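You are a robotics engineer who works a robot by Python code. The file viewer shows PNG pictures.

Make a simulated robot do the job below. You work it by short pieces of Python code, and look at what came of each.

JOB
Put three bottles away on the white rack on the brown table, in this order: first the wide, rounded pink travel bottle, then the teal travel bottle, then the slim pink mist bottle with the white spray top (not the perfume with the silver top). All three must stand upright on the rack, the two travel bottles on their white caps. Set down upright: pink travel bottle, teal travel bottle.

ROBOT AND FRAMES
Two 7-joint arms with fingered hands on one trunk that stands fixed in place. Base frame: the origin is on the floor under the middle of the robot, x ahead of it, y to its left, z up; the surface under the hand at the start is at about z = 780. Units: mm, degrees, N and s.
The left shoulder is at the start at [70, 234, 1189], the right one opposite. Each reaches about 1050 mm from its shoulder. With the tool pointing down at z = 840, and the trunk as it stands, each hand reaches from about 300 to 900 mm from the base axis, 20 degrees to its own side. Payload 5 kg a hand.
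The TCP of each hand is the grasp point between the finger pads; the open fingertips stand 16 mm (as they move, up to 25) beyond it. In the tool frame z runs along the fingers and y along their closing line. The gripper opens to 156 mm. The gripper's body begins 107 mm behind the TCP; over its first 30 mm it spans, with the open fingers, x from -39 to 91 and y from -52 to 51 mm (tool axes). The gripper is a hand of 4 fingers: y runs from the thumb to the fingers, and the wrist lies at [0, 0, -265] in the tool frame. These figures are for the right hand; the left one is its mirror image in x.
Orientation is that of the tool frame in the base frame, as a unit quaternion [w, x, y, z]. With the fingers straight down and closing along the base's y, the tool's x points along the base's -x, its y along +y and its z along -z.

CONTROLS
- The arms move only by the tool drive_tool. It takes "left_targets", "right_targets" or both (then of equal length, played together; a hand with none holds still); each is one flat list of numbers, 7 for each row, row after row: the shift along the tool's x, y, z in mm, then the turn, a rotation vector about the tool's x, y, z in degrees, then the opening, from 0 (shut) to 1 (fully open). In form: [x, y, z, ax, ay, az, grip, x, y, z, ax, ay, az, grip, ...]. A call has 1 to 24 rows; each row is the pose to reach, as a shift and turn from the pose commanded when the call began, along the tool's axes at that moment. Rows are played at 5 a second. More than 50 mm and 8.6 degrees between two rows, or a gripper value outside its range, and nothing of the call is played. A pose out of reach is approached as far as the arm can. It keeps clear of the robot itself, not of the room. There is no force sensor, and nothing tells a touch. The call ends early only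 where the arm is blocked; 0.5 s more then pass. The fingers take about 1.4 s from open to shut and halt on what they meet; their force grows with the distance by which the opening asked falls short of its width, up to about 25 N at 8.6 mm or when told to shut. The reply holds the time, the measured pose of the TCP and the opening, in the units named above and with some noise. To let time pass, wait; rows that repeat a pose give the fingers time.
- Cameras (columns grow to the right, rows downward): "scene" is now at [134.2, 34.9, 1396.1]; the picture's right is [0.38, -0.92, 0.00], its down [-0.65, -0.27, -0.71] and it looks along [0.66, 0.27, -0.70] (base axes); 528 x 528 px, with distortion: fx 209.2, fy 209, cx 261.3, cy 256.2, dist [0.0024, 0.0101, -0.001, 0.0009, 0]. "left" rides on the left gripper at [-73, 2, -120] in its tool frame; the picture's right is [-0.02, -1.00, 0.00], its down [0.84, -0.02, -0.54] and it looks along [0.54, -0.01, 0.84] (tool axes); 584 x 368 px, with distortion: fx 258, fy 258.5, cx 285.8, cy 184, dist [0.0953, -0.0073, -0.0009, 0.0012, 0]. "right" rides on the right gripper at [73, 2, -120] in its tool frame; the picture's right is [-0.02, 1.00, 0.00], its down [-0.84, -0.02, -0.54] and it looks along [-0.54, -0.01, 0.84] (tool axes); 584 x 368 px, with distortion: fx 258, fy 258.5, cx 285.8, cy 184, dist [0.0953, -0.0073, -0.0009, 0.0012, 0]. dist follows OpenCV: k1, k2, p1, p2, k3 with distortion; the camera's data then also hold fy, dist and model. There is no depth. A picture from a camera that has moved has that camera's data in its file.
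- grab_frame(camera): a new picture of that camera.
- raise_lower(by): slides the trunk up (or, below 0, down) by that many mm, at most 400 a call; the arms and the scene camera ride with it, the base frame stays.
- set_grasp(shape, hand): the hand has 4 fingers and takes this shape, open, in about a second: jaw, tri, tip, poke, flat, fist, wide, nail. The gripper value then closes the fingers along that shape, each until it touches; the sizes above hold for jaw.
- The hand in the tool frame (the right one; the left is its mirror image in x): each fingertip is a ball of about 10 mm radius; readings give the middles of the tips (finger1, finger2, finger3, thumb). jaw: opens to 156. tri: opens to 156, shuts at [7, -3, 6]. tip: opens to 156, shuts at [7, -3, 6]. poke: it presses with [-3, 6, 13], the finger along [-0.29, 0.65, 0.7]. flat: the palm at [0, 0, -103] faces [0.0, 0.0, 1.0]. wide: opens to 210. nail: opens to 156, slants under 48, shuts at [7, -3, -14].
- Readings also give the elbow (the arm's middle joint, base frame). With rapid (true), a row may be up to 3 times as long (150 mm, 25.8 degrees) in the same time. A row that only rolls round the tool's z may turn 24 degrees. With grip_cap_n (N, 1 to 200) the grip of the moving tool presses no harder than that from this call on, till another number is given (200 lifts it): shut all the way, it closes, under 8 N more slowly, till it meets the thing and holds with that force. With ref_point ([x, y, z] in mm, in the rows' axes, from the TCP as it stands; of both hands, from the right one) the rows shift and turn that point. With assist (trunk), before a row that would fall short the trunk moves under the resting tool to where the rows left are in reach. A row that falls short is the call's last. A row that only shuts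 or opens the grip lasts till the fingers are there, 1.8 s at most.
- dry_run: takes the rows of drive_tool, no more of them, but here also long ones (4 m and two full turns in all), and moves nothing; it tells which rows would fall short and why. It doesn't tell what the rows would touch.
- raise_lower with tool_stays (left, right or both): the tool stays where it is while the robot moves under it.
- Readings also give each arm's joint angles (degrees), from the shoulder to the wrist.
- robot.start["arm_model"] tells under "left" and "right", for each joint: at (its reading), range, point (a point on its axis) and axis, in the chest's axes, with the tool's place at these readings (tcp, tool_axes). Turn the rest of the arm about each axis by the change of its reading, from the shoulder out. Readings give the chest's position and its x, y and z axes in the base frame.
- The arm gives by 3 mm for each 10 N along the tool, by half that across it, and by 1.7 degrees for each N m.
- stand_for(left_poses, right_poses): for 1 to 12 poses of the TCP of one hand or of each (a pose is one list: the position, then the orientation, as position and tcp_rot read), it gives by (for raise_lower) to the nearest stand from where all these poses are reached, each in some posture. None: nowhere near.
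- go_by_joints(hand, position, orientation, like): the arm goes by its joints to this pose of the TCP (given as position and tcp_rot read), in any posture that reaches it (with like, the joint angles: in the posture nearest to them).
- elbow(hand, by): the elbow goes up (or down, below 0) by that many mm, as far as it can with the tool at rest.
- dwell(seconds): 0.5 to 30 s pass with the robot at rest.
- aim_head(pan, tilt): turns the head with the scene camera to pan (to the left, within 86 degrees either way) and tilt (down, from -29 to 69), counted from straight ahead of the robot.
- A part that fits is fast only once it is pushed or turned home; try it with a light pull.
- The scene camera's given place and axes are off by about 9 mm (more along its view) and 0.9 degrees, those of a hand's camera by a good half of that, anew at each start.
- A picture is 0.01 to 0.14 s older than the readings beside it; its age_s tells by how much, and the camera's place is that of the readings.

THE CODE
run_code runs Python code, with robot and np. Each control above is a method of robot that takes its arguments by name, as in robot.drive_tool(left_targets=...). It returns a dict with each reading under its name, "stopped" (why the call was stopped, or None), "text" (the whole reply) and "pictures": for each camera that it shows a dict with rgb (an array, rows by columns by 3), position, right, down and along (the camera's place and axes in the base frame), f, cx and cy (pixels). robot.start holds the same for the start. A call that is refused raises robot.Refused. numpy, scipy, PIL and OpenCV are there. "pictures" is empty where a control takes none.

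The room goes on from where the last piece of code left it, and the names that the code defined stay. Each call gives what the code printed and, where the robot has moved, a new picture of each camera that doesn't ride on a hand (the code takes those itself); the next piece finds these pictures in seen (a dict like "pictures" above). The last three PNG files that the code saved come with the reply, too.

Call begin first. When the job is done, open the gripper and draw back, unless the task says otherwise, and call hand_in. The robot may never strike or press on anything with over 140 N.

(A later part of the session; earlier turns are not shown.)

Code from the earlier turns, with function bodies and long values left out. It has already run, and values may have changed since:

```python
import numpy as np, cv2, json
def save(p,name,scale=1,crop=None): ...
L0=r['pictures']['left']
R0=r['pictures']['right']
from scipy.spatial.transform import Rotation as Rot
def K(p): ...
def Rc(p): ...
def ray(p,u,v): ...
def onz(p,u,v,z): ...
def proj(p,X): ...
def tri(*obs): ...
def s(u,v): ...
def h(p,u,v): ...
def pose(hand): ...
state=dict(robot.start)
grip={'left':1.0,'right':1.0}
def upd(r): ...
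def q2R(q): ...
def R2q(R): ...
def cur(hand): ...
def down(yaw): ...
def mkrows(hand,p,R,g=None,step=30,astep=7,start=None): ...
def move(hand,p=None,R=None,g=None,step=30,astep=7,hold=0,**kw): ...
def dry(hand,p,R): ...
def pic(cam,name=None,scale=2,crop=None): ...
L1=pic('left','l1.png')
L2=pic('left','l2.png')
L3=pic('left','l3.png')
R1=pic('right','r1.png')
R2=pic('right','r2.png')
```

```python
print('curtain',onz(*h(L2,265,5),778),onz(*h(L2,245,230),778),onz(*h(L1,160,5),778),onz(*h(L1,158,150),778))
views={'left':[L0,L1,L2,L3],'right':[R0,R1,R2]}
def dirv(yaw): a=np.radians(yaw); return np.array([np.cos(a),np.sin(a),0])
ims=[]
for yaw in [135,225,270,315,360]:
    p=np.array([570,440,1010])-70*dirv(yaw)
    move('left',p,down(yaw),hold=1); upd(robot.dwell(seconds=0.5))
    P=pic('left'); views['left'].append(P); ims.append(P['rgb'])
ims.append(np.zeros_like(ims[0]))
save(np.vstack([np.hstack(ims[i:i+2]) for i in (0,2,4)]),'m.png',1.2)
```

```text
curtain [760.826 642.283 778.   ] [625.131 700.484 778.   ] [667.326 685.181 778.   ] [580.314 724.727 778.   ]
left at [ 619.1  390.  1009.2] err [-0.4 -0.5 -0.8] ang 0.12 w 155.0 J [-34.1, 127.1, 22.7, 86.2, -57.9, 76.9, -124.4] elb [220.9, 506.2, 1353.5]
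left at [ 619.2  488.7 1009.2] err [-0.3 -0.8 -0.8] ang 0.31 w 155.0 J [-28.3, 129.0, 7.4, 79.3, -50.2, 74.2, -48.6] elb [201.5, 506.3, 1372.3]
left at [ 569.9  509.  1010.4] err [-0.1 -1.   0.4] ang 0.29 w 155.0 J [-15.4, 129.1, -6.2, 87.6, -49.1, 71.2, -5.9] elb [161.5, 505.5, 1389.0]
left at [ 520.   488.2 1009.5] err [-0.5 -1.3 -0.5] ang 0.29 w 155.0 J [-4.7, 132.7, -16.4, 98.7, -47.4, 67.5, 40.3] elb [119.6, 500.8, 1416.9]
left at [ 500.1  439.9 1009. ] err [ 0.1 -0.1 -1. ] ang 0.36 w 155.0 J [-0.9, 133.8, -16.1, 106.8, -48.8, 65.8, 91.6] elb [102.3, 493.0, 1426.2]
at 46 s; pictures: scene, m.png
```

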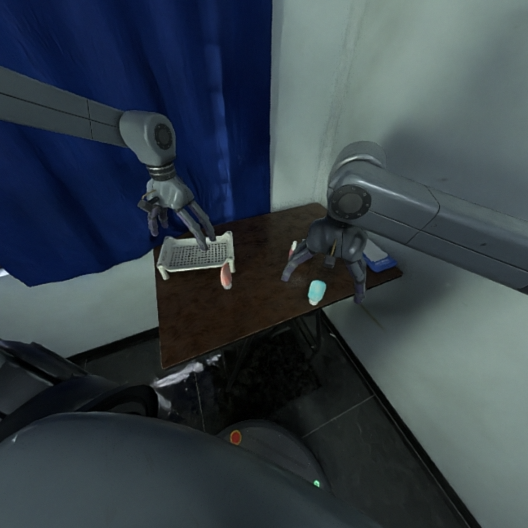

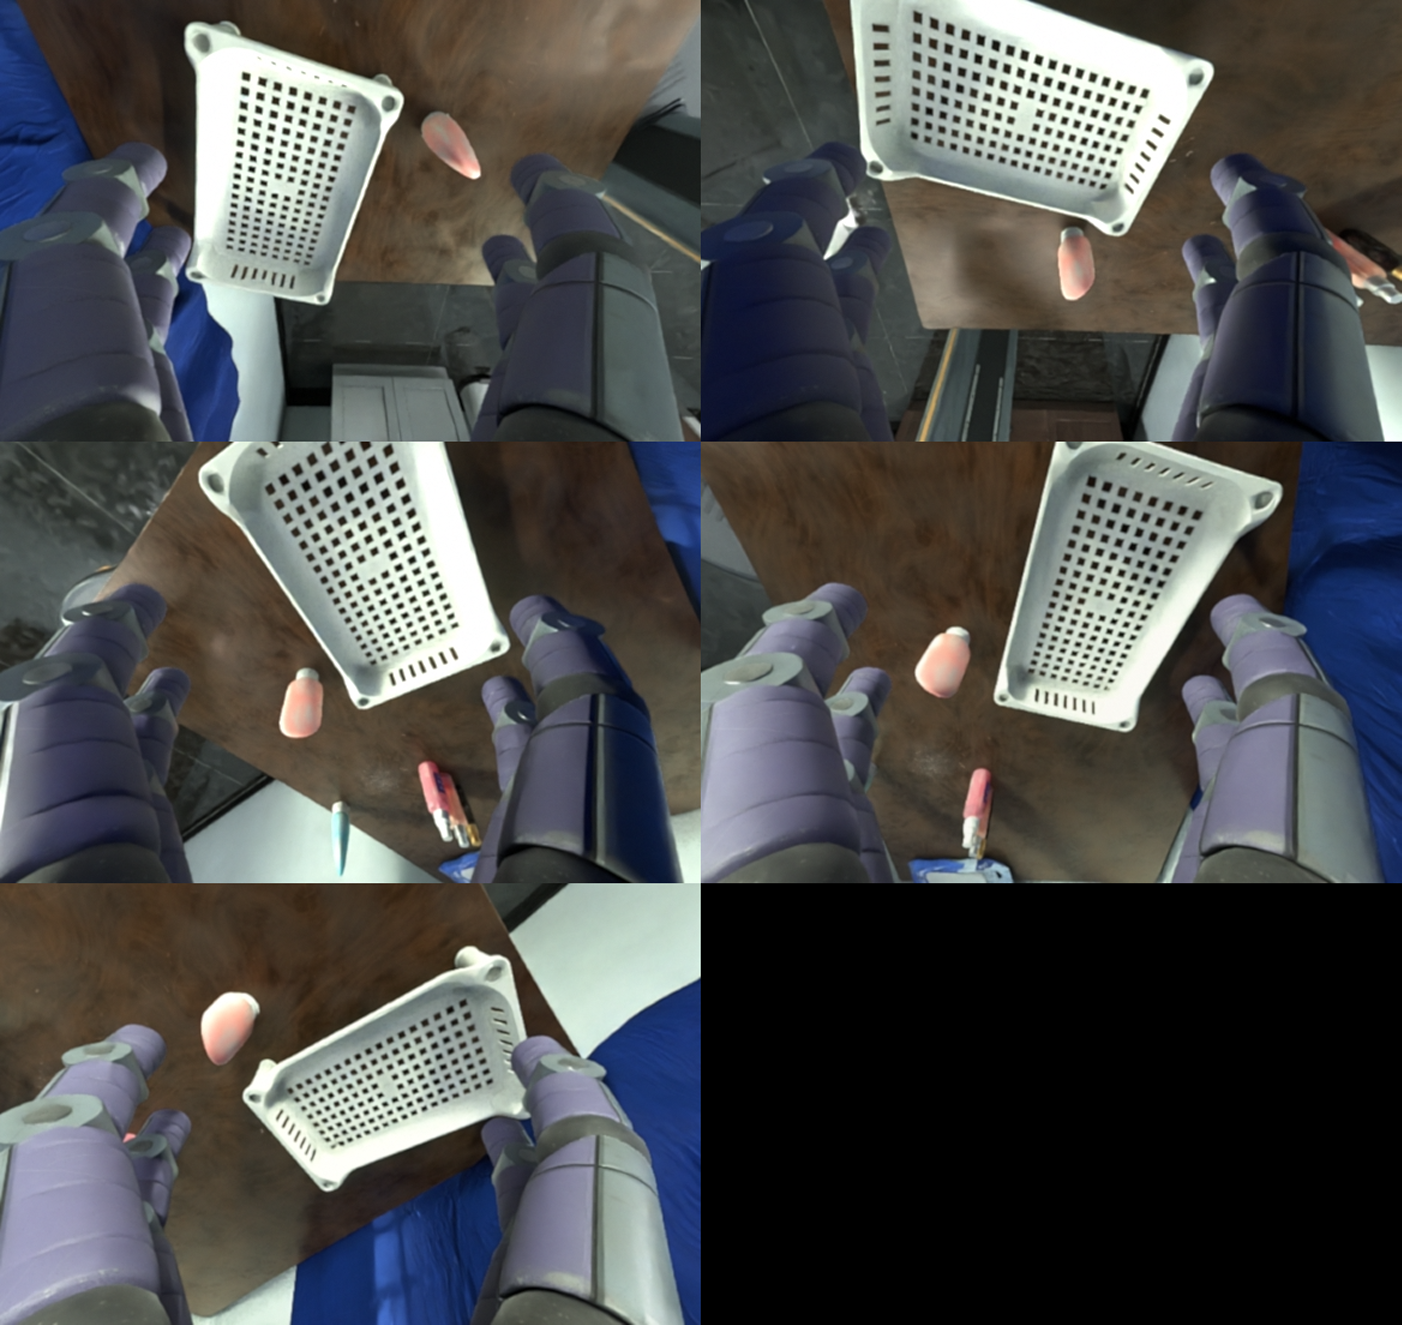

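```python
def tilt(yaw,ty=0,tx=0): return down(yaw)*Rot.from_rotvec([0,ty,0],degrees=True)*Rot.from_rotvec([tx,0,0],degrees=True)
for p,R in [([520,440,1030],tilt(300,-25)),([560,440,1030],tilt(240,0,22)),([620,440,1030],tilt(200,-25,-15))]:
    move('left',p,R,hold=1); upd(robot.dwell(seconds=0.5))
    P=pic('left'); views['left'].append(P)
def holes(P):
    g=cv2.cvtColor(P['rgb'],cv2.COLOR_RGB2GRAY).astype(np.float32)
    bg=cv2.morphologyEx(g,cv2.MORPH_CLOSE,np.ones((11,11)))
    d=(bg-g)/(bg+1); m=((d>0.4)&(bg>110)).astype(np.uint8)
    n,lab,st_,cen=cv2.connectedComponentsWithStats(m)
    out=[]
    for i in range(1,n):
        if 3<=st_[i,4]<=110:
            ys,xs=np.nonzero(lab==i); w=d[ys,xs]-0.3
            if xs.min()==0 or ys.min()==0 or xs.max()==583 or ys.max()==367: continue
            out.append((np.average(xs,weights=w),np.average(ys,weights=w)))
    return np.array(out)
O=np.array([503.2,561.6]); eu=np.array([608.8,382.])-O; eu/=np.linalg.norm(eu); ev=np.array([-eu[1],eu[0]])
can=np.full((3*300,4*420,3),255,np.uint8)
det=[]
for k,P in enumerate(views['left']):
    H=holes(P); X=np.array([onz(P,u,v,807)[:2] for u,v in H]); uv=np.c_[(X-O)@eu,(X-O)@ev]; det.append((H,uv))
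    ox,oy=(k%4)*420+50,(k//4)*300+60
    for i in range(15):
        for j in range(8): cv2.circle(can,(int(ox+i*14.88*1.5),int(oy+j*14.67*1.5)),1,(255,0,0),-1)
    for a,b in uv:
        if -30<a<240 and -30<b<140: cv2.circle(can,(int(ox+a*1.5),int(oy+b*1.5)),3,(0,0,0),1)
save(can,'g.png',0.9)
```

```text
left at [ 519.7  438.5 1028.7] err [-0.3 -1.5 -1.3] ang 0.21 w 155.0 J [-24.0, 133.1, 13.6, 97.1, -69.0, 90.2, 48.1] elb [198.4, 483.0, 1403.3]
left at [ 561.5  439.7 1030.5] err [ 1.5 -0.3  0.5] ang 0.27 w 155.0 J [30.4, 104.2, -28.8, 104.5, -68.8, 68.7, -24.2] elb [59.4, 579.6, 1261.1]
left at [ 620.1  439.4 1029.6] err [ 0.1 -0.6 -0.4] ang 0.26 w 155.0 J [51.1, 67.1, -30.3, 105.2, -128.7, 108.2, -49.6] elb [207.1, 548.5, 1118.0]
at 55 s; pictures: scene, g.png
```

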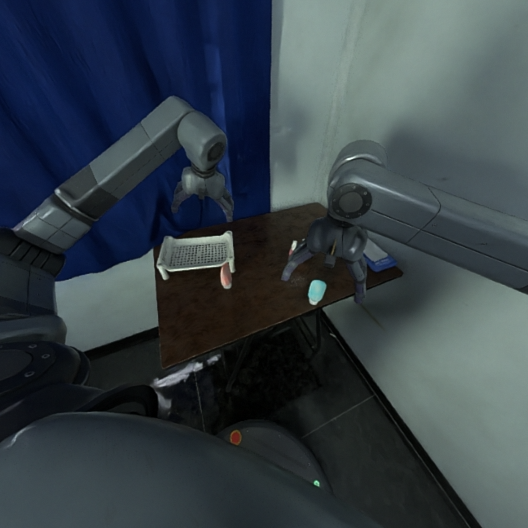

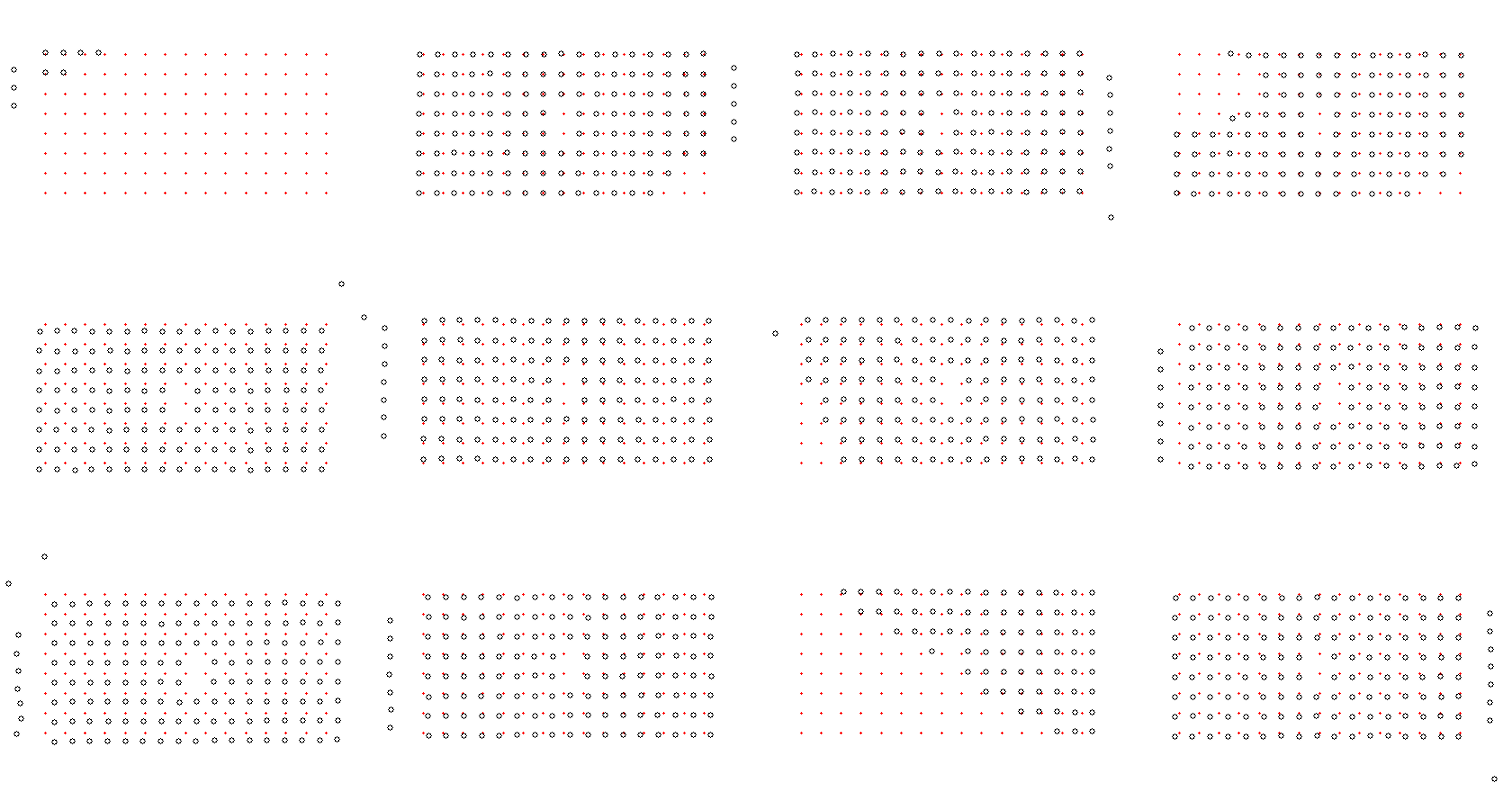

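```python
from scipy.optimize import least_squares
obs=[]
for k,(H,uv) in enumerate(det):
    if k==0: continue
    ok=(uv[:,0]>-9)&(uv[:,0]<223)&(uv[:,1]>-8)&(uv[:,1]<112)
    H=H[ok];uv=uv[ok]
    umax=np.median(np.sort(uv[:,0])[-5:]); v0=np.median(np.sort(uv[:,1])[:8])
    i=16+(uv[:,0]-umax)/13.12; j=(uv[:,1]-v0)/14.67
    ok=(abs(i-i.round())<.25)&(abs(j-j.round())<.25)&(i>-.5)&(j<7.5)
    obs.append((k,H[ok],i.round()[ok],j.round()[ok]))
def corr(P,c):
    Q=dict(P); R=Rc(P); Q['position']=np.array(P['position'])+R@c[:3]
    R2=R@Rot.from_rotvec(c[3:6],degrees=True).as_matrix(); Q['right'],Q['down'],Q['along']=R2.T; return Q
def gridpts(g,i,j):
    R=Rot.from_euler('zyx',[0,g[4],g[5]],degrees=True); Rz=Rot.from_euler('z',g[3],degrees=True)
    return np.array(g[:3])+Rz.apply(R.apply(np.c_[(i-8)*g[6],(j-3.5)*g[7],0*i]))
def res(x):
    out=[]
    for k,H,i,j in obs: out.append((proj(corr(views['left'][k],x[:6]),gridpts(x[6:],i,j))-H).ravel())
    out.append(x[:3]/4*3); out.append(x[3:6]/0.5*3)
    return np.concatenate(out)
x0=np.r_[np.zeros(6),600,498,807,-59.5,0,0,13.12,14.67]
f=least_squares(res,x0,loss='soft_l1'); print(f.x, np.sqrt(np.mean(f.fun**2)))
for k,H,i,j in obs:
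    e=proj(corr(views['left'][k],f.x[:6]),gridpts(f.x[6:],i,j))-H; print(k,len(H),e.mean(0),e.std(0))
CL=f.x[:6].copy(); G=f.x[6:].copy()
```

```text
[  4.929  -0.479  -9.99   -0.102  -0.285  -0.271 604.853 496.812 816.956 -59.422   0.3     0.104  13.091  14.62 ] 0.5315290551487087
1 129 [ 0.131 -0.018] [0.156 0.106]
2 134 [ 0.021 -0.3  ] [0.116 0.205]
3 114 [-0.535  1.006] [0.345 0.291]
4 134 [ 0.326 -0.576] [0.121 0.412]
5 134 [-0.306  0.123] [0.226 0.087]
6 128 [ 0.844 -0.155] [0.107 0.088]
7 134 [ 0.062 -0.403] [0.169 0.199]
8 134 [-0.034  0.784] [0.14  0.242]
9 134 [-0.988  0.046] [0.167 0.153]
10 73 [ 0.452 -0.455] [0.271 0.175]
11 134 [0.001 0.127] [0.12  0.137]
at 55 s; pictures: none, as the robot has not moved
```

```python
def tipsW(hand):
    p,R=cur(hand); return p+R.apply(np.array(state[hand+'_fingertips']))
def overlay_sph(im,P,C,r,col,sc):
    for c in C:
        d=c-P['position']; L=np.linalg.norm(d); d=d/L; a=np.cross(d,[0.3,0.2,1]); a/=np.linalg.norm(a); b=np.cross(d,a)
        t=np.linspace(0,2*np.pi,40); pts=c-d*r*r/L+r*np.sqrt(1-r*r/L/L)*(np.outer(np.cos(t),a)+np.outer(np.sin(t),b))
        uv=(proj(P,pts)+.5)*sc-.5; cv2.polylines(im,[(uv*16).astype(np.int32)],True,col,1,cv2.LINE_AA,4)
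move('left',[540,400,1030],down(200))
out=[]
for g in [1,0.3]:
    move('left',g=g,hold=1); upd(robot.dwell(seconds=0.5)); P=pic('left')
    im=cv2.resize(P['rgb'],None,fx=3,fy=3,interpolation=cv2.INTER_CUBIC)
    overlay_sph(im,P,tipsW('left'),10,(255,0,0),3); overlay_sph(im,corr(P,CL),tipsW('left'),10,(0,255,0),3)
    out.append(im[300:780,200:1550])
save(np.vstack(out),'o.png',1)
P=pic('right'); im=cv2.resize(P['rgb'],None,fx=3,fy=3,interpolation=cv2.INTER_CUBIC); overlay_sph(im,P,tipsW('right'),10,(255,0,0),3); save(im[300:780,200:1550],'o2.png')
```

```text
left at [ 538.2  400.6 1030.7] err [-1.8  0.6  0.7] ang 0.3 w 155.0 J [56.6, 74.3, -37.2, 99.2, -95.8, 111.1, -50.3] elb [178.7, 568.3, 1144.1]
left at [ 538.4  400.6 1030.5] err [-1.6  0.6  0.5] ang 0.17 w 155.0 J [56.6, 74.2, -37.2, 99.1, -95.8, 111.2, -50.3] elb [180.5, 566.6, 1145.2]
left at [ 538.5  400.5 1030.6] err [-1.5  0.5  0.6] ang 0.17 w 47.1 J [56.6, 74.2, -37.2, 99.1, -95.8, 111.2, -50.3] elb [180.5, 566.6, 1145.2]
at 61 s; pictures: scene, o.png, o2.png
```

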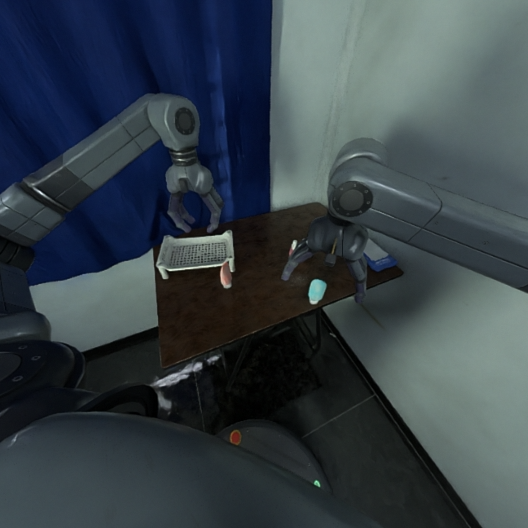

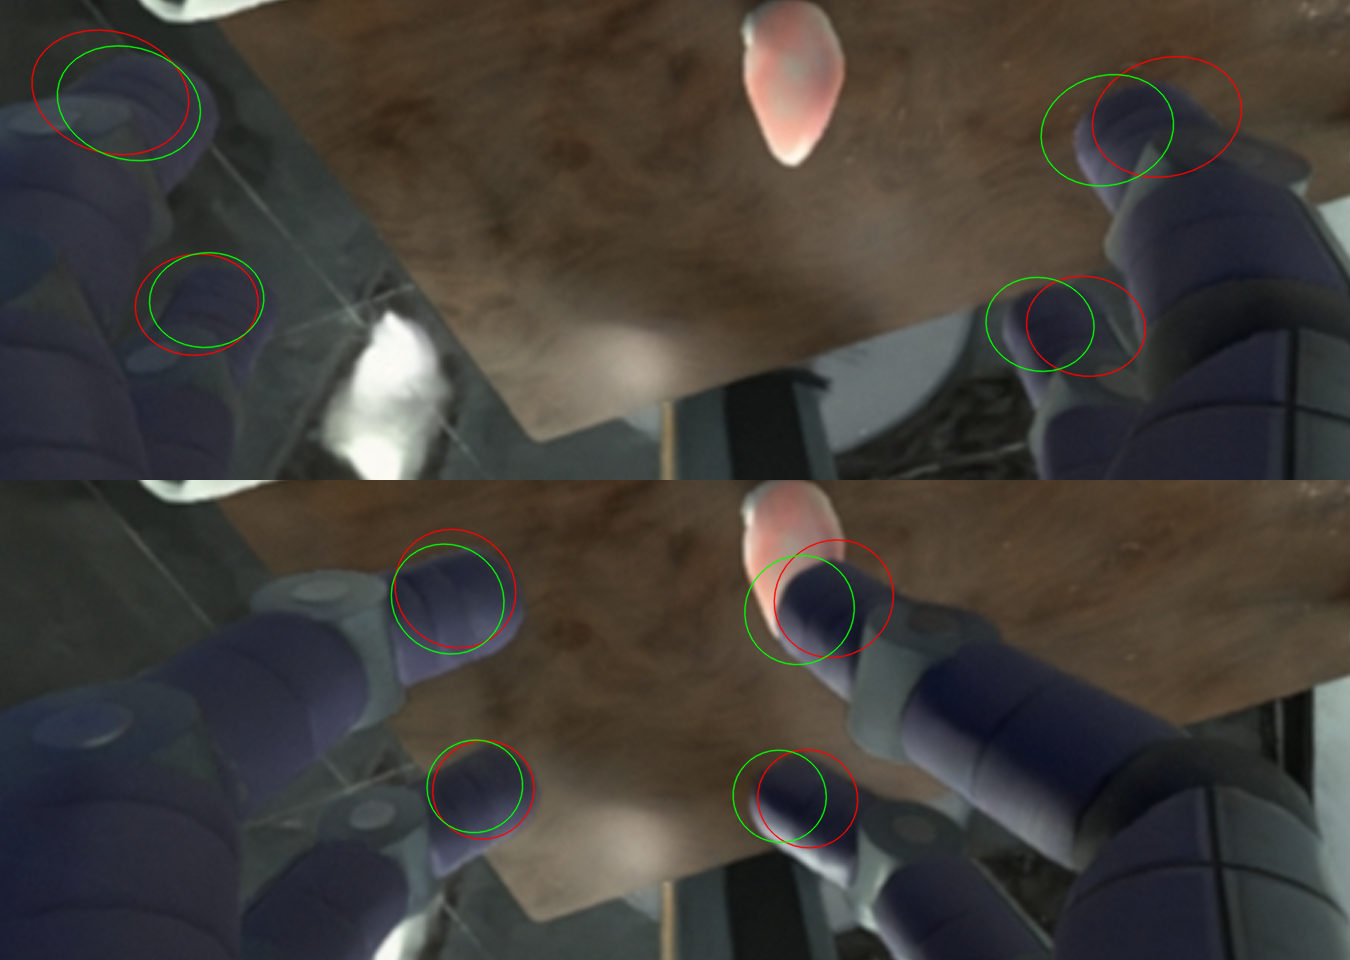

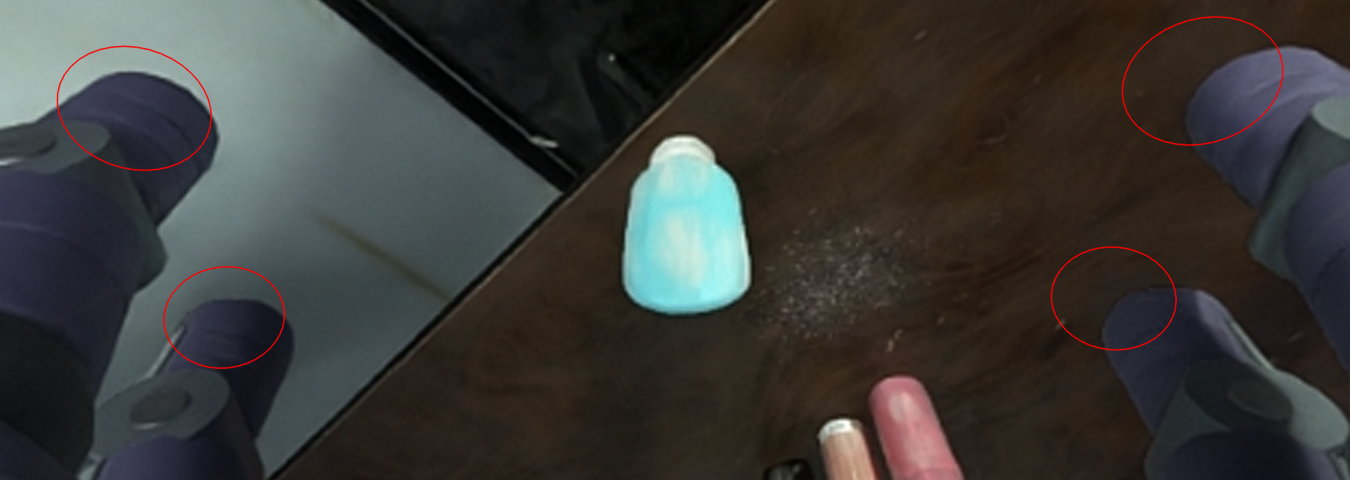

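```python
for k,H,i,j in obs:
    g=least_squares(lambda c:(proj(corr(views['left'][k],c),gridpts(G,i,j))-H).ravel(),CL,loss='soft_l1')
    print(k,g.x.round(2),round(np.sqrt(np.mean(g.fun**2)),3),views['left'][k]['age_s'])
print(robot.grab_frame(camera='left')['text'])
for _ in range(4):
    P=pic('left'); print(P['position'],P['along'],P['right'])
p,R=cur('left'); print(R.inv().apply(P['position']-p),R.inv().apply(P['right']),R.inv().apply(P['along']))
```

```text
1 [  3.53  -4.61 -10.76  -0.68  -0.12  -0.19] 0.093 0.033
2 [  4.05  -5.01 -11.42  -0.72  -0.15  -0.2 ] 0.093 0.043
3 [ 2.43 -1.95 -9.64 -0.49 -0.13 -0.21] 0.2 0.051
4 [  3.83  -5.22 -11.73  -0.76  -0.02  -0.21] 0.096 0.043
5 [ 4.8  -3.89 -9.92 -0.67 -0.34 -0.28] 0.081 0.027
6 [ 4.84 -0.79 -9.82 -0.11 -0.1  -0.23] 0.084 0.034
7 [  0.84  -2.22 -10.15  -0.27   0.33   0.05] 0.097 0.039
8 [  0.28  -4.65 -10.    -0.87   0.39   0.12] 0.08 0.028
9 [-1.42 -2.72 -9.49 -0.4   0.45 -0.02] 0.105 0.047
10 [ 4.76 -3.72 -9.82 -0.5  -0.22 -0.23] 0.073 0.048
11 [  3.73  -2.05 -10.49  -0.38  -0.12  -0.1 ] 0.106 0.027
taken
[ 609.4  425.9 1151.7] [-0.505 -0.199 -0.84 ] [ 0.364 -0.931  0.001]
[ 609.4  425.9 1151.7] [-0.505 -0.199 -0.84 ] [ 0.364 -0.931  0.001]
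[ 609.4  425.9 1151.7] [-0.505 -0.199 -0.84 ] [ 0.364 -0.931  0.001]
[ 609.4  425.9 1151.7] [-0.505 -0.199 -0.84 ] [ 0.364 -0.931  0.001]
[ -75.507   -0.709 -120.976] [-0.023 -1.     0.001] [ 0.544 -0.012  0.839]
at 61 s; pictures: none, as the robot has not moved
```

```python
rd=[([446.1,575.0,1088.9],[446.1,575.0,1088.9],180),([601.5,417.3,1088.4],[600,420,1089],180),([690.2,458,1050],[690,460,1050],180),([610.3,329.6,1019.8],[610,330,1020],180)]
for yaw,p in zip([135,225,270,315,360],[[619.1,390,1009.2],[619.2,488.7,1009.2],[569.9,509,1010.4],[520,488.2,1009.5],[500.1,439.9,1009]]): rd.append((p,np.array([570,440,1010])-70*dirv(yaw),yaw))
for P,(pm,pc,yaw) in zip(views['left'],rd):
    R=down(yaw); print(yaw,R.inv().apply(P['position']-np.array(pm)),R.inv().apply(P['position']-np.array(pc)),R.inv().apply(P['along']),R.inv().apply(P['right']))
for _ in range(3):
    r=upd(robot.dwell(seconds=0.5)); P=pic('left'); print(r['left_position'],r['left_tcp_rot'],P['position'],r['chest position'],r['chest axes'])
```

```text
180 [ -73.7    0.4 -119.3] [ -73.7    0.4 -119.3] [ 0.544 -0.016  0.839] [-0.027 -1.    -0.002]
180 [ -73.1    1.6 -120.1] [ -74.6   -1.1 -119.5] [ 0.545 -0.013  0.838] [-0.024 -1.    -0.   ]
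180 [ -73.2    1.4 -120. ] [ -73.4   -0.6 -120. ] [ 0.545 -0.014  0.838] [-0.025 -1.    -0.   ]
180 [ -74.2   -0.3 -120.6] [ -74.5   -0.7 -120.4] [ 0.544 -0.013  0.839] [-0.024 -1.     0.   ]
135 [ -73.539    2.828 -120.7  ] [ -73.613    2.192 -119.9  ] [ 0.546 -0.014  0.838] [-0.023 -1.    -0.001]
225 [ -74.883    1.202 -121.   ] [ -74.108    0.849 -120.2  ] [ 0.545 -0.014  0.838] [-0.025 -1.    -0.   ]
270 [ -73.4    2.  -120.5] [ -72.4    2.1 -120.9] [ 0.544 -0.014  0.839] [-0.023 -1.    -0.001]
315 [ -72.62     0.919 -120.6  ] [ -72.058    2.192 -120.1  ] [ 0.544 -0.012  0.839] [-0.024 -1.     0.001]
360 [ -73.5    1.6 -120.2] [ -73.4    1.7 -119.2] [ 0.547 -0.01   0.837] [-0.024 -1.     0.004]
[538.5, 400.5, 1030.6] [0.001, -0.174, 0.985, -0.001] [ 609.4  425.9 1151.7] [0.1, 1.4, 1185.2] [[1.0, 0.0, -0.0002], [0.0, 1.0, -0.0002], [0.0002, 0.0002, 1.0]]
[538.5, 400.5, 1030.6] [0.001, -0.174, 0.985, -0.001] [ 609.4  425.9 1151.7] [0.1, 1.4, 1185.2] [[1.0, 0.0, -0.0002], [0.0, 1.0, -0.0002], [0.0002, 0.0002, 1.0]]
[538.5, 400.5, 1030.6] [0.001, -0.174, 0.985, -0.001] [ 609.4  425.9 1151.7] [0.1, 1.4, 1185.2] [[1.0, 0.0, -0.0002], [0.0, 1.0, -0.0002], [0.0002, 0.0002, 1.0]]
at 62 s; pictures: scene
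```

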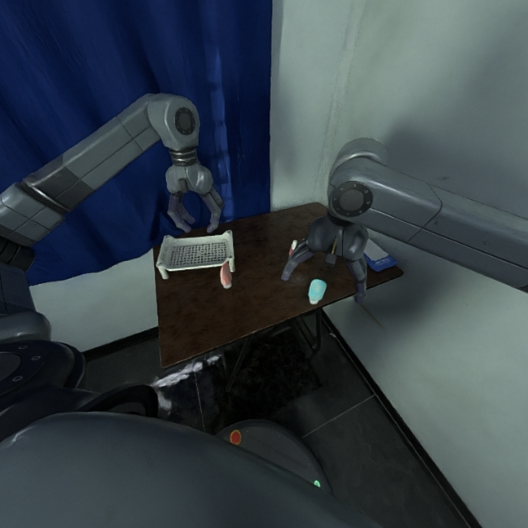

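```python
nv=len(obs)
def res2(x):
    out=[]
    for n,(k,H,i,j) in enumerate(obs):
        out.append((proj(corr(views['left'][k],x[:6]+x[14+6*n:20+6*n]),gridpts(x[6:14],i,j))-H).ravel()/0.35)
        out.append(x[14+6*n:17+6*n]/1.0); out.append(x[17+6*n:20+6*n]/0.15)
    out.append(x[:3]/5); out.append(x[3:6]/0.5)
    out.append([(x[0]+140*np.radians(x[4])-1.2)/1.0,(x[2]+8)/1.5])
    return np.concatenate(out)
f=least_squares(res2,np.r_[CL,G,np.zeros(6*nv)],loss='soft_l1'); print(f.x[:14]); print(f.x[14:].reshape(-1,6).round(2))
CL=f.x[:6].copy(); G=f.x[6:14].copy()
VL={k:corr(views['left'][k],CL+f.x[14+6*n:20+6*n]) for n,(k,H,i,j) in enumerate(obs)}; VL[0]=corr(L0,CL)
print('corner',tri(h(VL[0],780,395),h(VL[1],612,497),h(VL[2],641,573)))
print('post NL',tri(h(VL[1],378,332),h(VL[2],432,449),(VL[4],321/1.2,298/1.2),(VL[6],215/1.2,(484-441.6)/1.2)))
tiles=[]
for k in range(1,12):
    u,v=proj(VL[k],[525,330,840])[0]; u=int(u);v=int(v)
    im=cv2.copyMakeBorder(VL[k]['rgb'],100,100,100,100,cv2.BORDER_CONSTANT)[v+55:v+145,u+55:u+145]
    if im.shape[:2]!=(90,90): im=np.zeros((90,90,3),np.uint8)
    tiles.append(im)
tiles.append(tiles[0]*0)
save(np.vstack([np.hstack(tiles[i:i+4]) for i in (0,4,8)]),'t.png',4)
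```

```text
[  1.772  -4.467  -8.606  -0.621   0.164  -0.361 604.258 496.959 815.936 -59.117  -0.005  -0.009  13.059  14.549]
[[-0.01 -0.45  0.17  0.03 -0.    0.  ]
 [ 0.17 -0.06 -0.44  0.02 -0.03  0.03]
 [-1.64  0.64  0.37 -0.01  0.02 -0.03]
 [ 0.42 -0.43 -0.81 -0.01  0.1  -0.03]
 [-0.03  0.2   0.5  -0.02 -0.04  0.01]
 [ 0.89  0.07  0.11  0.04  0.08 -0.02]
 [ 0.31 -0.38 -0.39  0.03  0.01 -0.01]
 [ 0.24  0.17 -0.08 -0.09  0.03 -0.01]
 [-0.7   0.05  0.19 -0.04 -0.1  -0.02]
 [ 0.26 -0.61 -0.39  0.04  0.01  0.02]
 [ 0.23  0.71  0.17 -0.05 -0.02  0.04]]
corner (array([223.8, 356.9, 790.2]), [2.2, 0.2, 2.3])
post NL (array([472.7, 565. , 852.3]), [0.6, 0.6, 0.9, 0.3])
at 62 s; pictures: t.png
```

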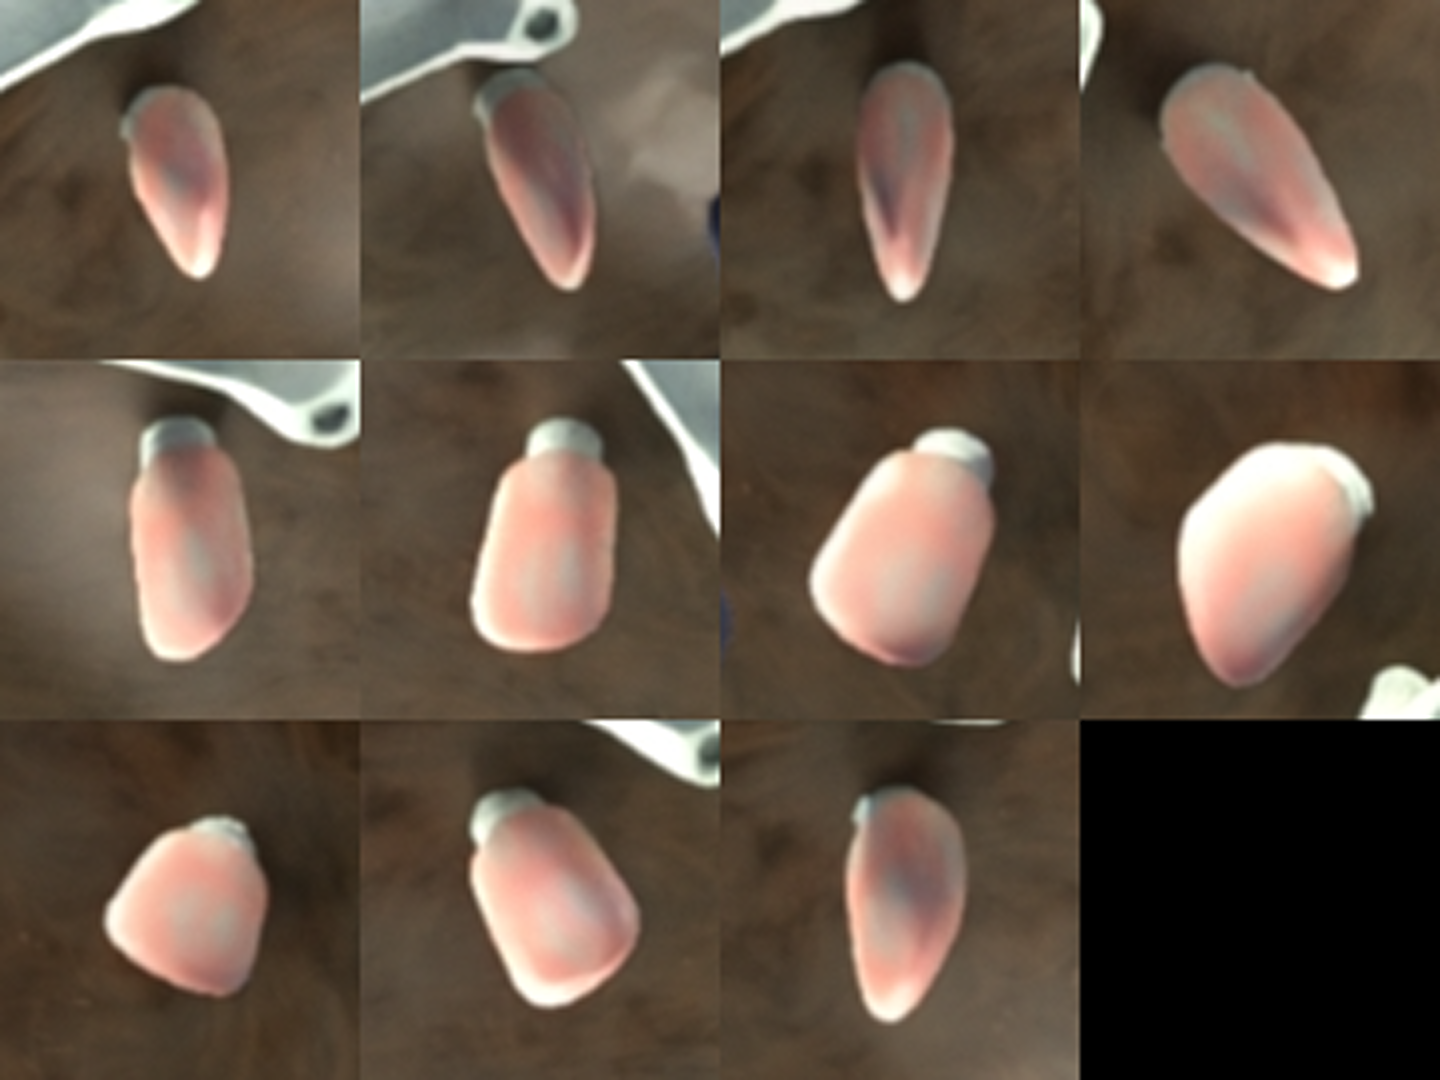

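```python
def seg(P,X,half=48,thr=None,fn=None,sc=3):
    u,v=proj(P,X)[0]
    im=cv2.resize(P['rgb'],None,fx=sc,fy=sc,interpolation=cv2.INTER_CUBIC).astype(np.float32)
    m=fn(im).astype(np.uint8)
    box=np.zeros_like(m); box[max(0,int((v-half)*sc)):max(0,int((v+half)*sc)),max(0,int((u-half)*sc)):max(0,int((u+half)*sc))]=1
    m=cv2.morphologyEx(m*box,cv2.MORPH_OPEN,np.ones((3,3)))
    n,lab,st_,cen=cv2.connectedComponentsWithStats(m)
    if n<2: return None
    i=1+np.argmin([np.linalg.norm(cen[i]/sc-[u,v])+(1e3 if st_[i,4]<300*sc else 0) for i in range(1,n)])
    pts=np.argwhere(lab==i)[:,::-1].astype(np.int32); hull=cv2.convexHull(pts); m=np.zeros_like(m); cv2.fillConvexPoly(m,hull,1)
    return m
def carve(ms,c,rx=45,z0=780,z1=920,sc=3,d=1.0,allow=0):
    xs=np.arange(-rx,rx+.1,d)+c[0]; ys=np.arange(-rx,rx+.1,d)+c[1]; zs=np.arange(z0,z1,2.)
    X=np.stack(np.meshgrid(xs,ys,zs,indexing='ij'),-1).reshape(-1,3); cnt=np.zeros(len(X),int)
    for P,m in ms:
        idx=np.nonzero(cnt<=allow)[0]
        c_=(X[idx]-P['position'])@Rc(P); x=c_[:,0]/c_[:,2]; y=c_[:,1]/c_[:,2]; r2=x*x+y*y; k1,k2,p1,p2,_=P['dist']; fr=1+k1*r2+k2*r2*r2
        u=(x*fr+2*p1*x*y+p2*(r2+2*x*x))*P['f']+P['cx']; v=(y*fr+p1*(r2+2*y*y)+2*p2*x*y)*P['fy']+P['cy']
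        u=np.round((u+.5)*sc-.5).astype(int); v=np.round((v+.5)*sc-.5).astype(int)
        ins=(u>=0)&(v>=0)&(u<m.shape[1])&(v<m.shape[0])
        out=np.zeros(len(idx),bool); out[ins]=m[v[ins],u[ins]]==0; cnt[idx[out]]+=1
    return X[cnt<=allow]
def slices(V,every=6):
    for z in np.unique(V[:,2])[::every//2]:
        S=V[V[:,2]==z][:,:2]
        if len(S)<10: continue
        c=S.mean(0); w,e=np.linalg.eigh(np.cov((S-c).T)); a=e[:,1]; b=e[:,0]
        print(z,c.round(1),'az',round(np.degrees(np.arctan2(a[1],a[0]))%180,1),'long',round(np.ptp(S@a),1),'short',round(np.ptp(S@b),1))
ms=[];tiles=[]
def gc(P,X,half=45,sc=3):
    u,v=proj(P,X)[0]; im=cv2.resize(P['rgb'],None,fx=sc,fy=sc,interpolation=cv2.INTER_CUBIC)
    return im
for k in range(1,12):
    P=VL[k]; u,v=proj(P,[525,330,840])[0]
    thr={1:112,2:97,3:95,4:112,5:135,6:120,7:135,8:135,9:120,10:125,11:122}[k]
    m=seg(P,[525,330,840],fn=lambda im:(im.max(2)>thr)&((im[...,0]>im[...,1]*1.22)|(im.max(2)>thr+25)))
    ms.append((P,m)); im=gc(P,[525,330,840]); cs,_=cv2.findContours(m,cv2.RETR_EXTERNAL,cv2.CHAIN_APPROX_NONE); cv2.drawContours(im,cs,-1,(0,255,0),1)
    u=int(u*3);v=int(v*3); tiles.append(cv2.copyMakeBorder(im,300,300,300,300,cv2.BORDER_CONSTANT)[v+165:v+435,u+165:u+435])
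tiles.append(tiles[0]*0)
save(np.vstack([np.hstack(tiles[i:i+4]) for i in (0,4,8)]),'t.png',1.2)
V=carve(ms,[525,330],allow=1); slices(V)
```

```text
780.0 [521.9 326.9] az 71.8 long 36.0 short 24.0
786.0 [522.6 328.1] az 68.4 long 38.8 short 28.6
792.0 [523.5 328.8] az 56.8 long 41.1 short 32.5
798.0 [524.3 329.5] az 40.7 long 43.3 short 34.5
804.0 [525.  329.8] az 25.1 long 45.6 short 36.1
810.0 [525.4 330.2] az 16.4 long 46.5 short 35.7
816.0 [525.9 330.3] az 12.5 long 47.4 short 35.6
822.0 [526.2 330.5] az 10.6 long 47.9 short 35.6
828.0 [526.5 330.7] az 9.4 long 48.3 short 34.8
834.0 [526.9 330.6] az 8.3 long 48.5 short 34.0
840.0 [527.2 330.8] az 7.9 long 48.5 short 32.7
846.0 [527.6 330.8] az 7.7 long 48.4 short 31.3
852.0 [527.6 330.9] az 6.9 long 48.6 short 29.5
858.0 [527.8 331. ] az 7.1 long 48.1 short 27.9
864.0 [527.8 331. ] az 7.2 long 46.9 short 25.7
870.0 [527.6 331. ] az 7.3 long 45.8 short 23.7
876.0 [527.8 331.1] az 7.0 long 43.8 short 21.6
882.0 [528.1 331.6] az 7.6 long 39.9 short 18.4
888.0 [528.7 332.6] az 9.5 long 32.9 short 14.6
894.0 [530.1 334.1] az 10.6 long 23.3 short 9.7
900.0 [532.9 337. ] az 11.3 long 12.2 short 2.7
at 62 s; pictures: t.png
```

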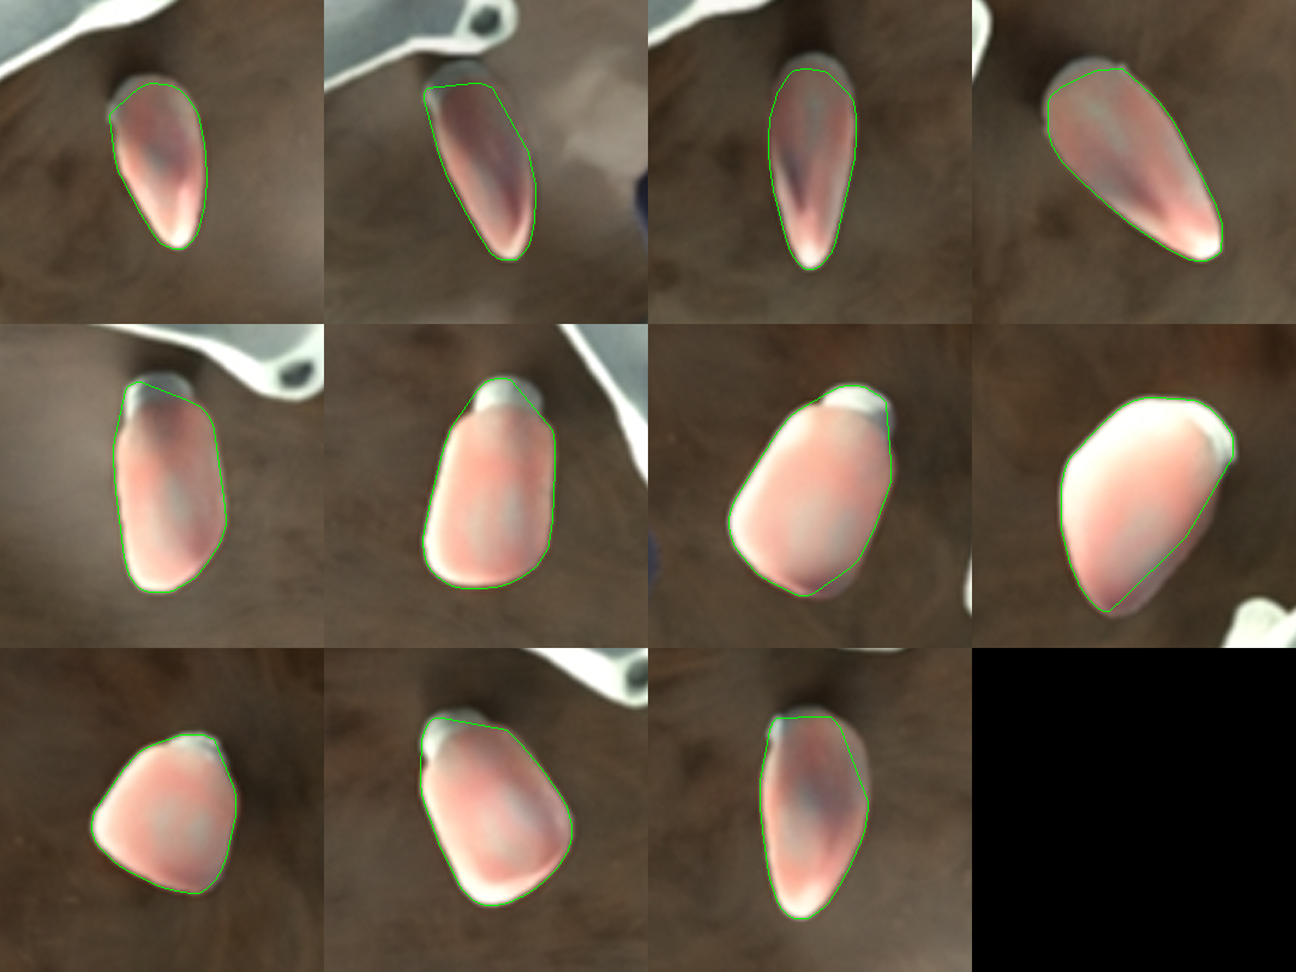

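```python
move('left',[470,480,1080],down(187),g=0.5)
def look_r(phi,t): return down(phi+180)*Rot.from_rotvec([0,-t,0],degrees=True)
dry('right',[440,170,1000],look_r(60,5))
dry('right',[427,158,900],look_r(60,37))
move('right',[440,170,1000],look_r(60,5),hold=1); upd(robot.dwell(seconds=0.5))
R3=pic('right','r1.png')
```

```text
left at [ 470.3  478.3 1079.6] err [ 0.3 -1.7 -0.4] ang 0.28 w 77.2 J [53.2, 94.2, -35.0, 102.1, -83.2, 107.2, -72.6] elb [84.0, 585.5, 1214.7]
every row is in reach
right fingertips at the last pose, as now bent (base frame): [[354.0, 194.0, 992.0], [376.0, 232.0, 996.0], [527.0, 145.0, 996.0], [505.0, 107.0, 992.0]]
every row is in reach
right fingertips at the last pose, as now bent (base frame): [[345.0, 188.0, 882.0], [363.0, 219.0, 909.0], [514.0, 132.0, 909.0], [496.0, 102.0, 882.0]]
right at [ 441.2  168.4 1000.6] err [ 1.2 -1.6  0.6] ang 0.23 w 156.1 J [86.5, 12.0, -78.3, 114.8, 88.0, -98.0, -48.0] elb [416.7, -273.4, 1178.1]
at 66 s; pictures: scene, r1.png
```

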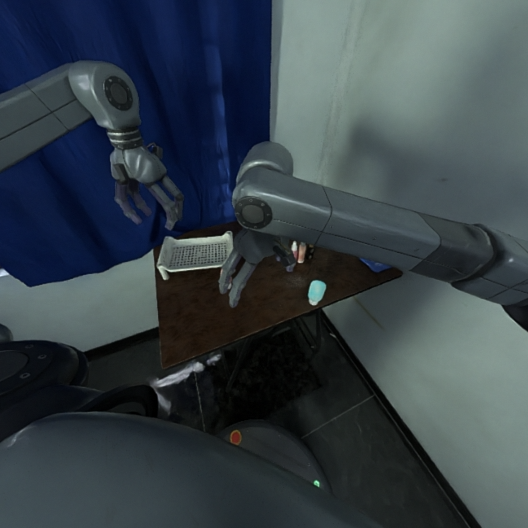

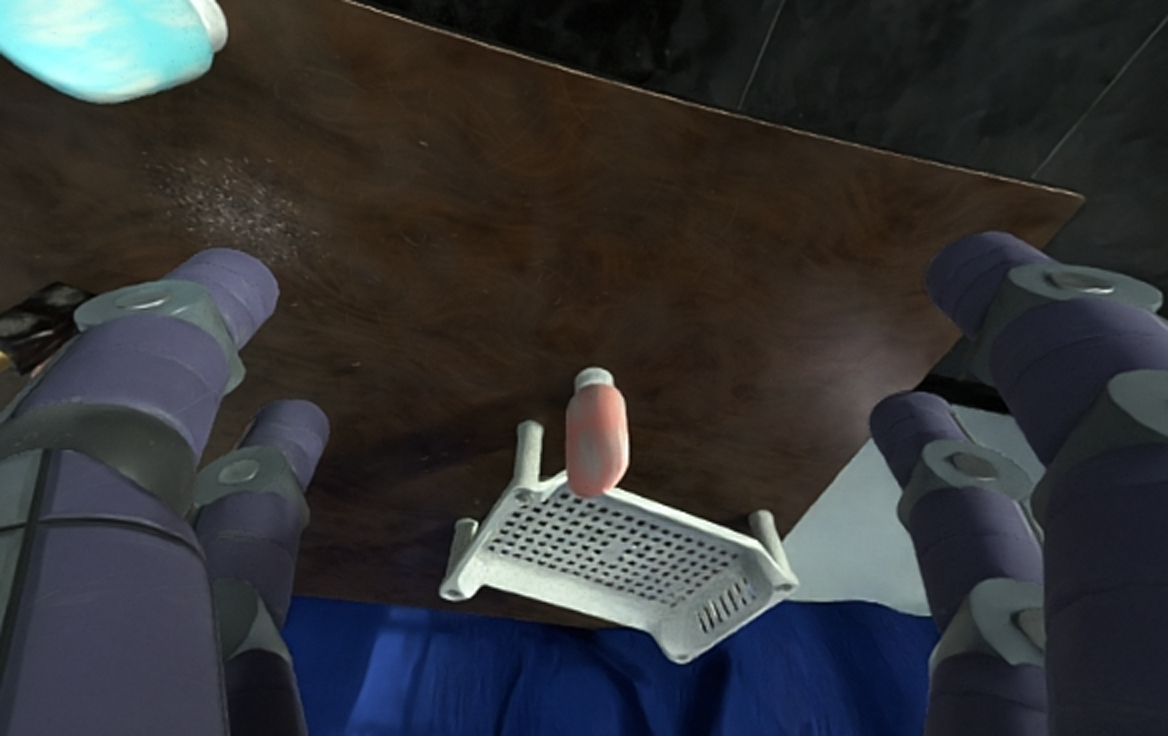

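```python
move('left',[400,570,1080],down(187))
RV=[]
for p,R in [([550,390,1010],look_r(60,0)),([530,400,1010],look_r(25,10))]:
    move('right',p,R,hold=1); upd(robot.dwell(seconds=0.5)); RV.append(pic('right'))
move('right',[440,170,1000],look_r(60,15))
move('right',[440,180,880],look_r(60,42),hold=1); upd(robot.dwell(seconds=0.5))
R4=pic('right'); save(R4['rgb'][::-1,::-1],'r1.png',2)
can=np.full((300,840,3),255,np.uint8)
for k,P in enumerate(RV):
    H=holes(P); X=np.array([onz(P,u,v,816) for u,v in H]); e1=dirv(G[3]); e2=dirv(G[3]+90)
    i=(X-G[:3])@e1/G[6]+8; j=(X-G[:3])@e2/G[7]+3.5
    for a in range(17):
        for b in range(8): cv2.circle(can,(50+420*k+a*20,60+b*20),1,(255,0,0),-1)
    for a,b in zip(i,j):
        if -2<a<18 and -2<b<9: cv2.circle(can,(int(50+420*k+a*20),int(60+b*20)),3,(0,0,0),1)
save(can,'g.png')
```

```text
left at [ 400.6  568.3 1080.5] err [ 0.6 -1.7  0.5] ang 0.28 w 77.3 J [55.4, 114.3, -46.6, 102.3, -74.0, 97.9, -88.4] elb [-18.6, 565.6, 1279.1]
OFF 49.94436905197623 1.249961118180095 t: 69.5
left_position: [401.5, 568.2, 1081.7]
left_tcp_rot: [-0.002, -0.063, 0.998, -0.001]
left_grip_width: 77.3
left_shape: jaw
left_fingertips: [[-21.8, 47.9, 5.3], [21.7, 48.6, 5.7], [22.0, -47.6, 5.9], [-21.8, -49.2, 6.1]]
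left_joint angles: [54.4, 114.4, -45.3, 102.0, -73.7, 98.3, -88.4]
left_elbow: [-17.6, 563.1, 1276.4]
right_position: [528.8, 344.8, 1008.6]
right_tcp_rot: [0.009, -0.501, 0.865, 0.006]
right_grip_width: 156.1
right_shape: jaw
right_fingertips: [[22.5, 87.3, 6.1], [-21.5, 87.3, 6.8], [-22.0, -87.2, 6.0], [21.8, -86.8, 5.7]]
right_joint angles: [96.6, -23.5, -83.7, 59.3, 92.9, -95.1, -66.9]
right_elbow: [375.2, -61.2, 1225.0]
right hand out of reach, approached as far as the arm can: row 8 (row 8: joint 2 at its end (1 is at the shoulder); short by 20.0 mm and 0.0 degrees)
right joints allow a turn about the tool's z of: [210.0, -100.0]
trunk travel left (down, up): [-575.0, 365.0]
chest position: [-0.2, -0.9, 1185.8]
chest axes: [[1.0, 0.0, -0.0003], [0.0, 1.0, 0.0004], [0.0003, -0.0004, 1.0]]
head pan, tilt: [22.3, 44.5]
OFF 50.208465421679634 33.14543895811332 t: 70.6
left_position: [400.6, 568.3, 1081.6]
left_tcp_rot: [-0.002, -0.063, 0.998, -0.002]
left_grip_width: 77.3
left_shape: jaw
left_fingertips: [[-21.8, 47.9, 5.3], [21.7, 48.6, 5.7], [22.0, -47.6, 5.9], [-21.8, -49.2, 6.1]]
left_joint angles: [54.4, 114.5, -45.7, 102.1, -73.7, 97.9, -88.4]
left_elbow: [-19.9, 563.9, 1278.9]
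right_position: [529.4, 349.8, 1009.3]
right_tcp_rot: [0.014, -0.478, 0.878, 0.004]
right_grip_width: 156.1
right_shape: jaw
right_fingertips: [[22.5, 87.3, 6.1], [-21.5, 87.3, 6.8], [-22.0, -87.2, 6.0], [21.8, -86.8, 5.7]]
right_joint angles: [98.2, -23.7, -85.8, 59.0, 94.9, -93.3, -63.9]
right_elbow: [373.6, -62.4, 1235.7]
right hand out of reach, approached as far as the arm can: row 1 (row 1: joint 2 at its end (1 is at the shoulder); short by 6.0 mm and 3.0 degrees)
right joints allow a turn about the tool's z of: [0.0, -100.0]
trunk travel left (down, up): [-575.0, 365.0]
chest position: [0.8, 0.5, 1188.4]
chest axes: [[1.0, 0.0, -0.0002], [0.0, 1.0, -0.0004], [0.0002, 0.0004, 1.0]]
head pan, tilt: [22.3, 44.5]
right at [437.8 171.9 999. ] err [-2.2  1.9 -1. ] ang 0.72 w 156.1 J [94.8, 20.0, -86.4, 124.1, 85.6, -80.7, -44.8] elb [412.4, -323.1, 1223.0]
right at [440.1 183.2 878.3] err [ 0.1  3.2 -1.7] ang 0.24 w 156.1 J [76.4, 33.7, -105.8, 134.2, 30.4, -54.2, -32.1] elb [366.0, -402.0, 1108.9]
at 75 s; pictures: scene, r1.png, g.png
```

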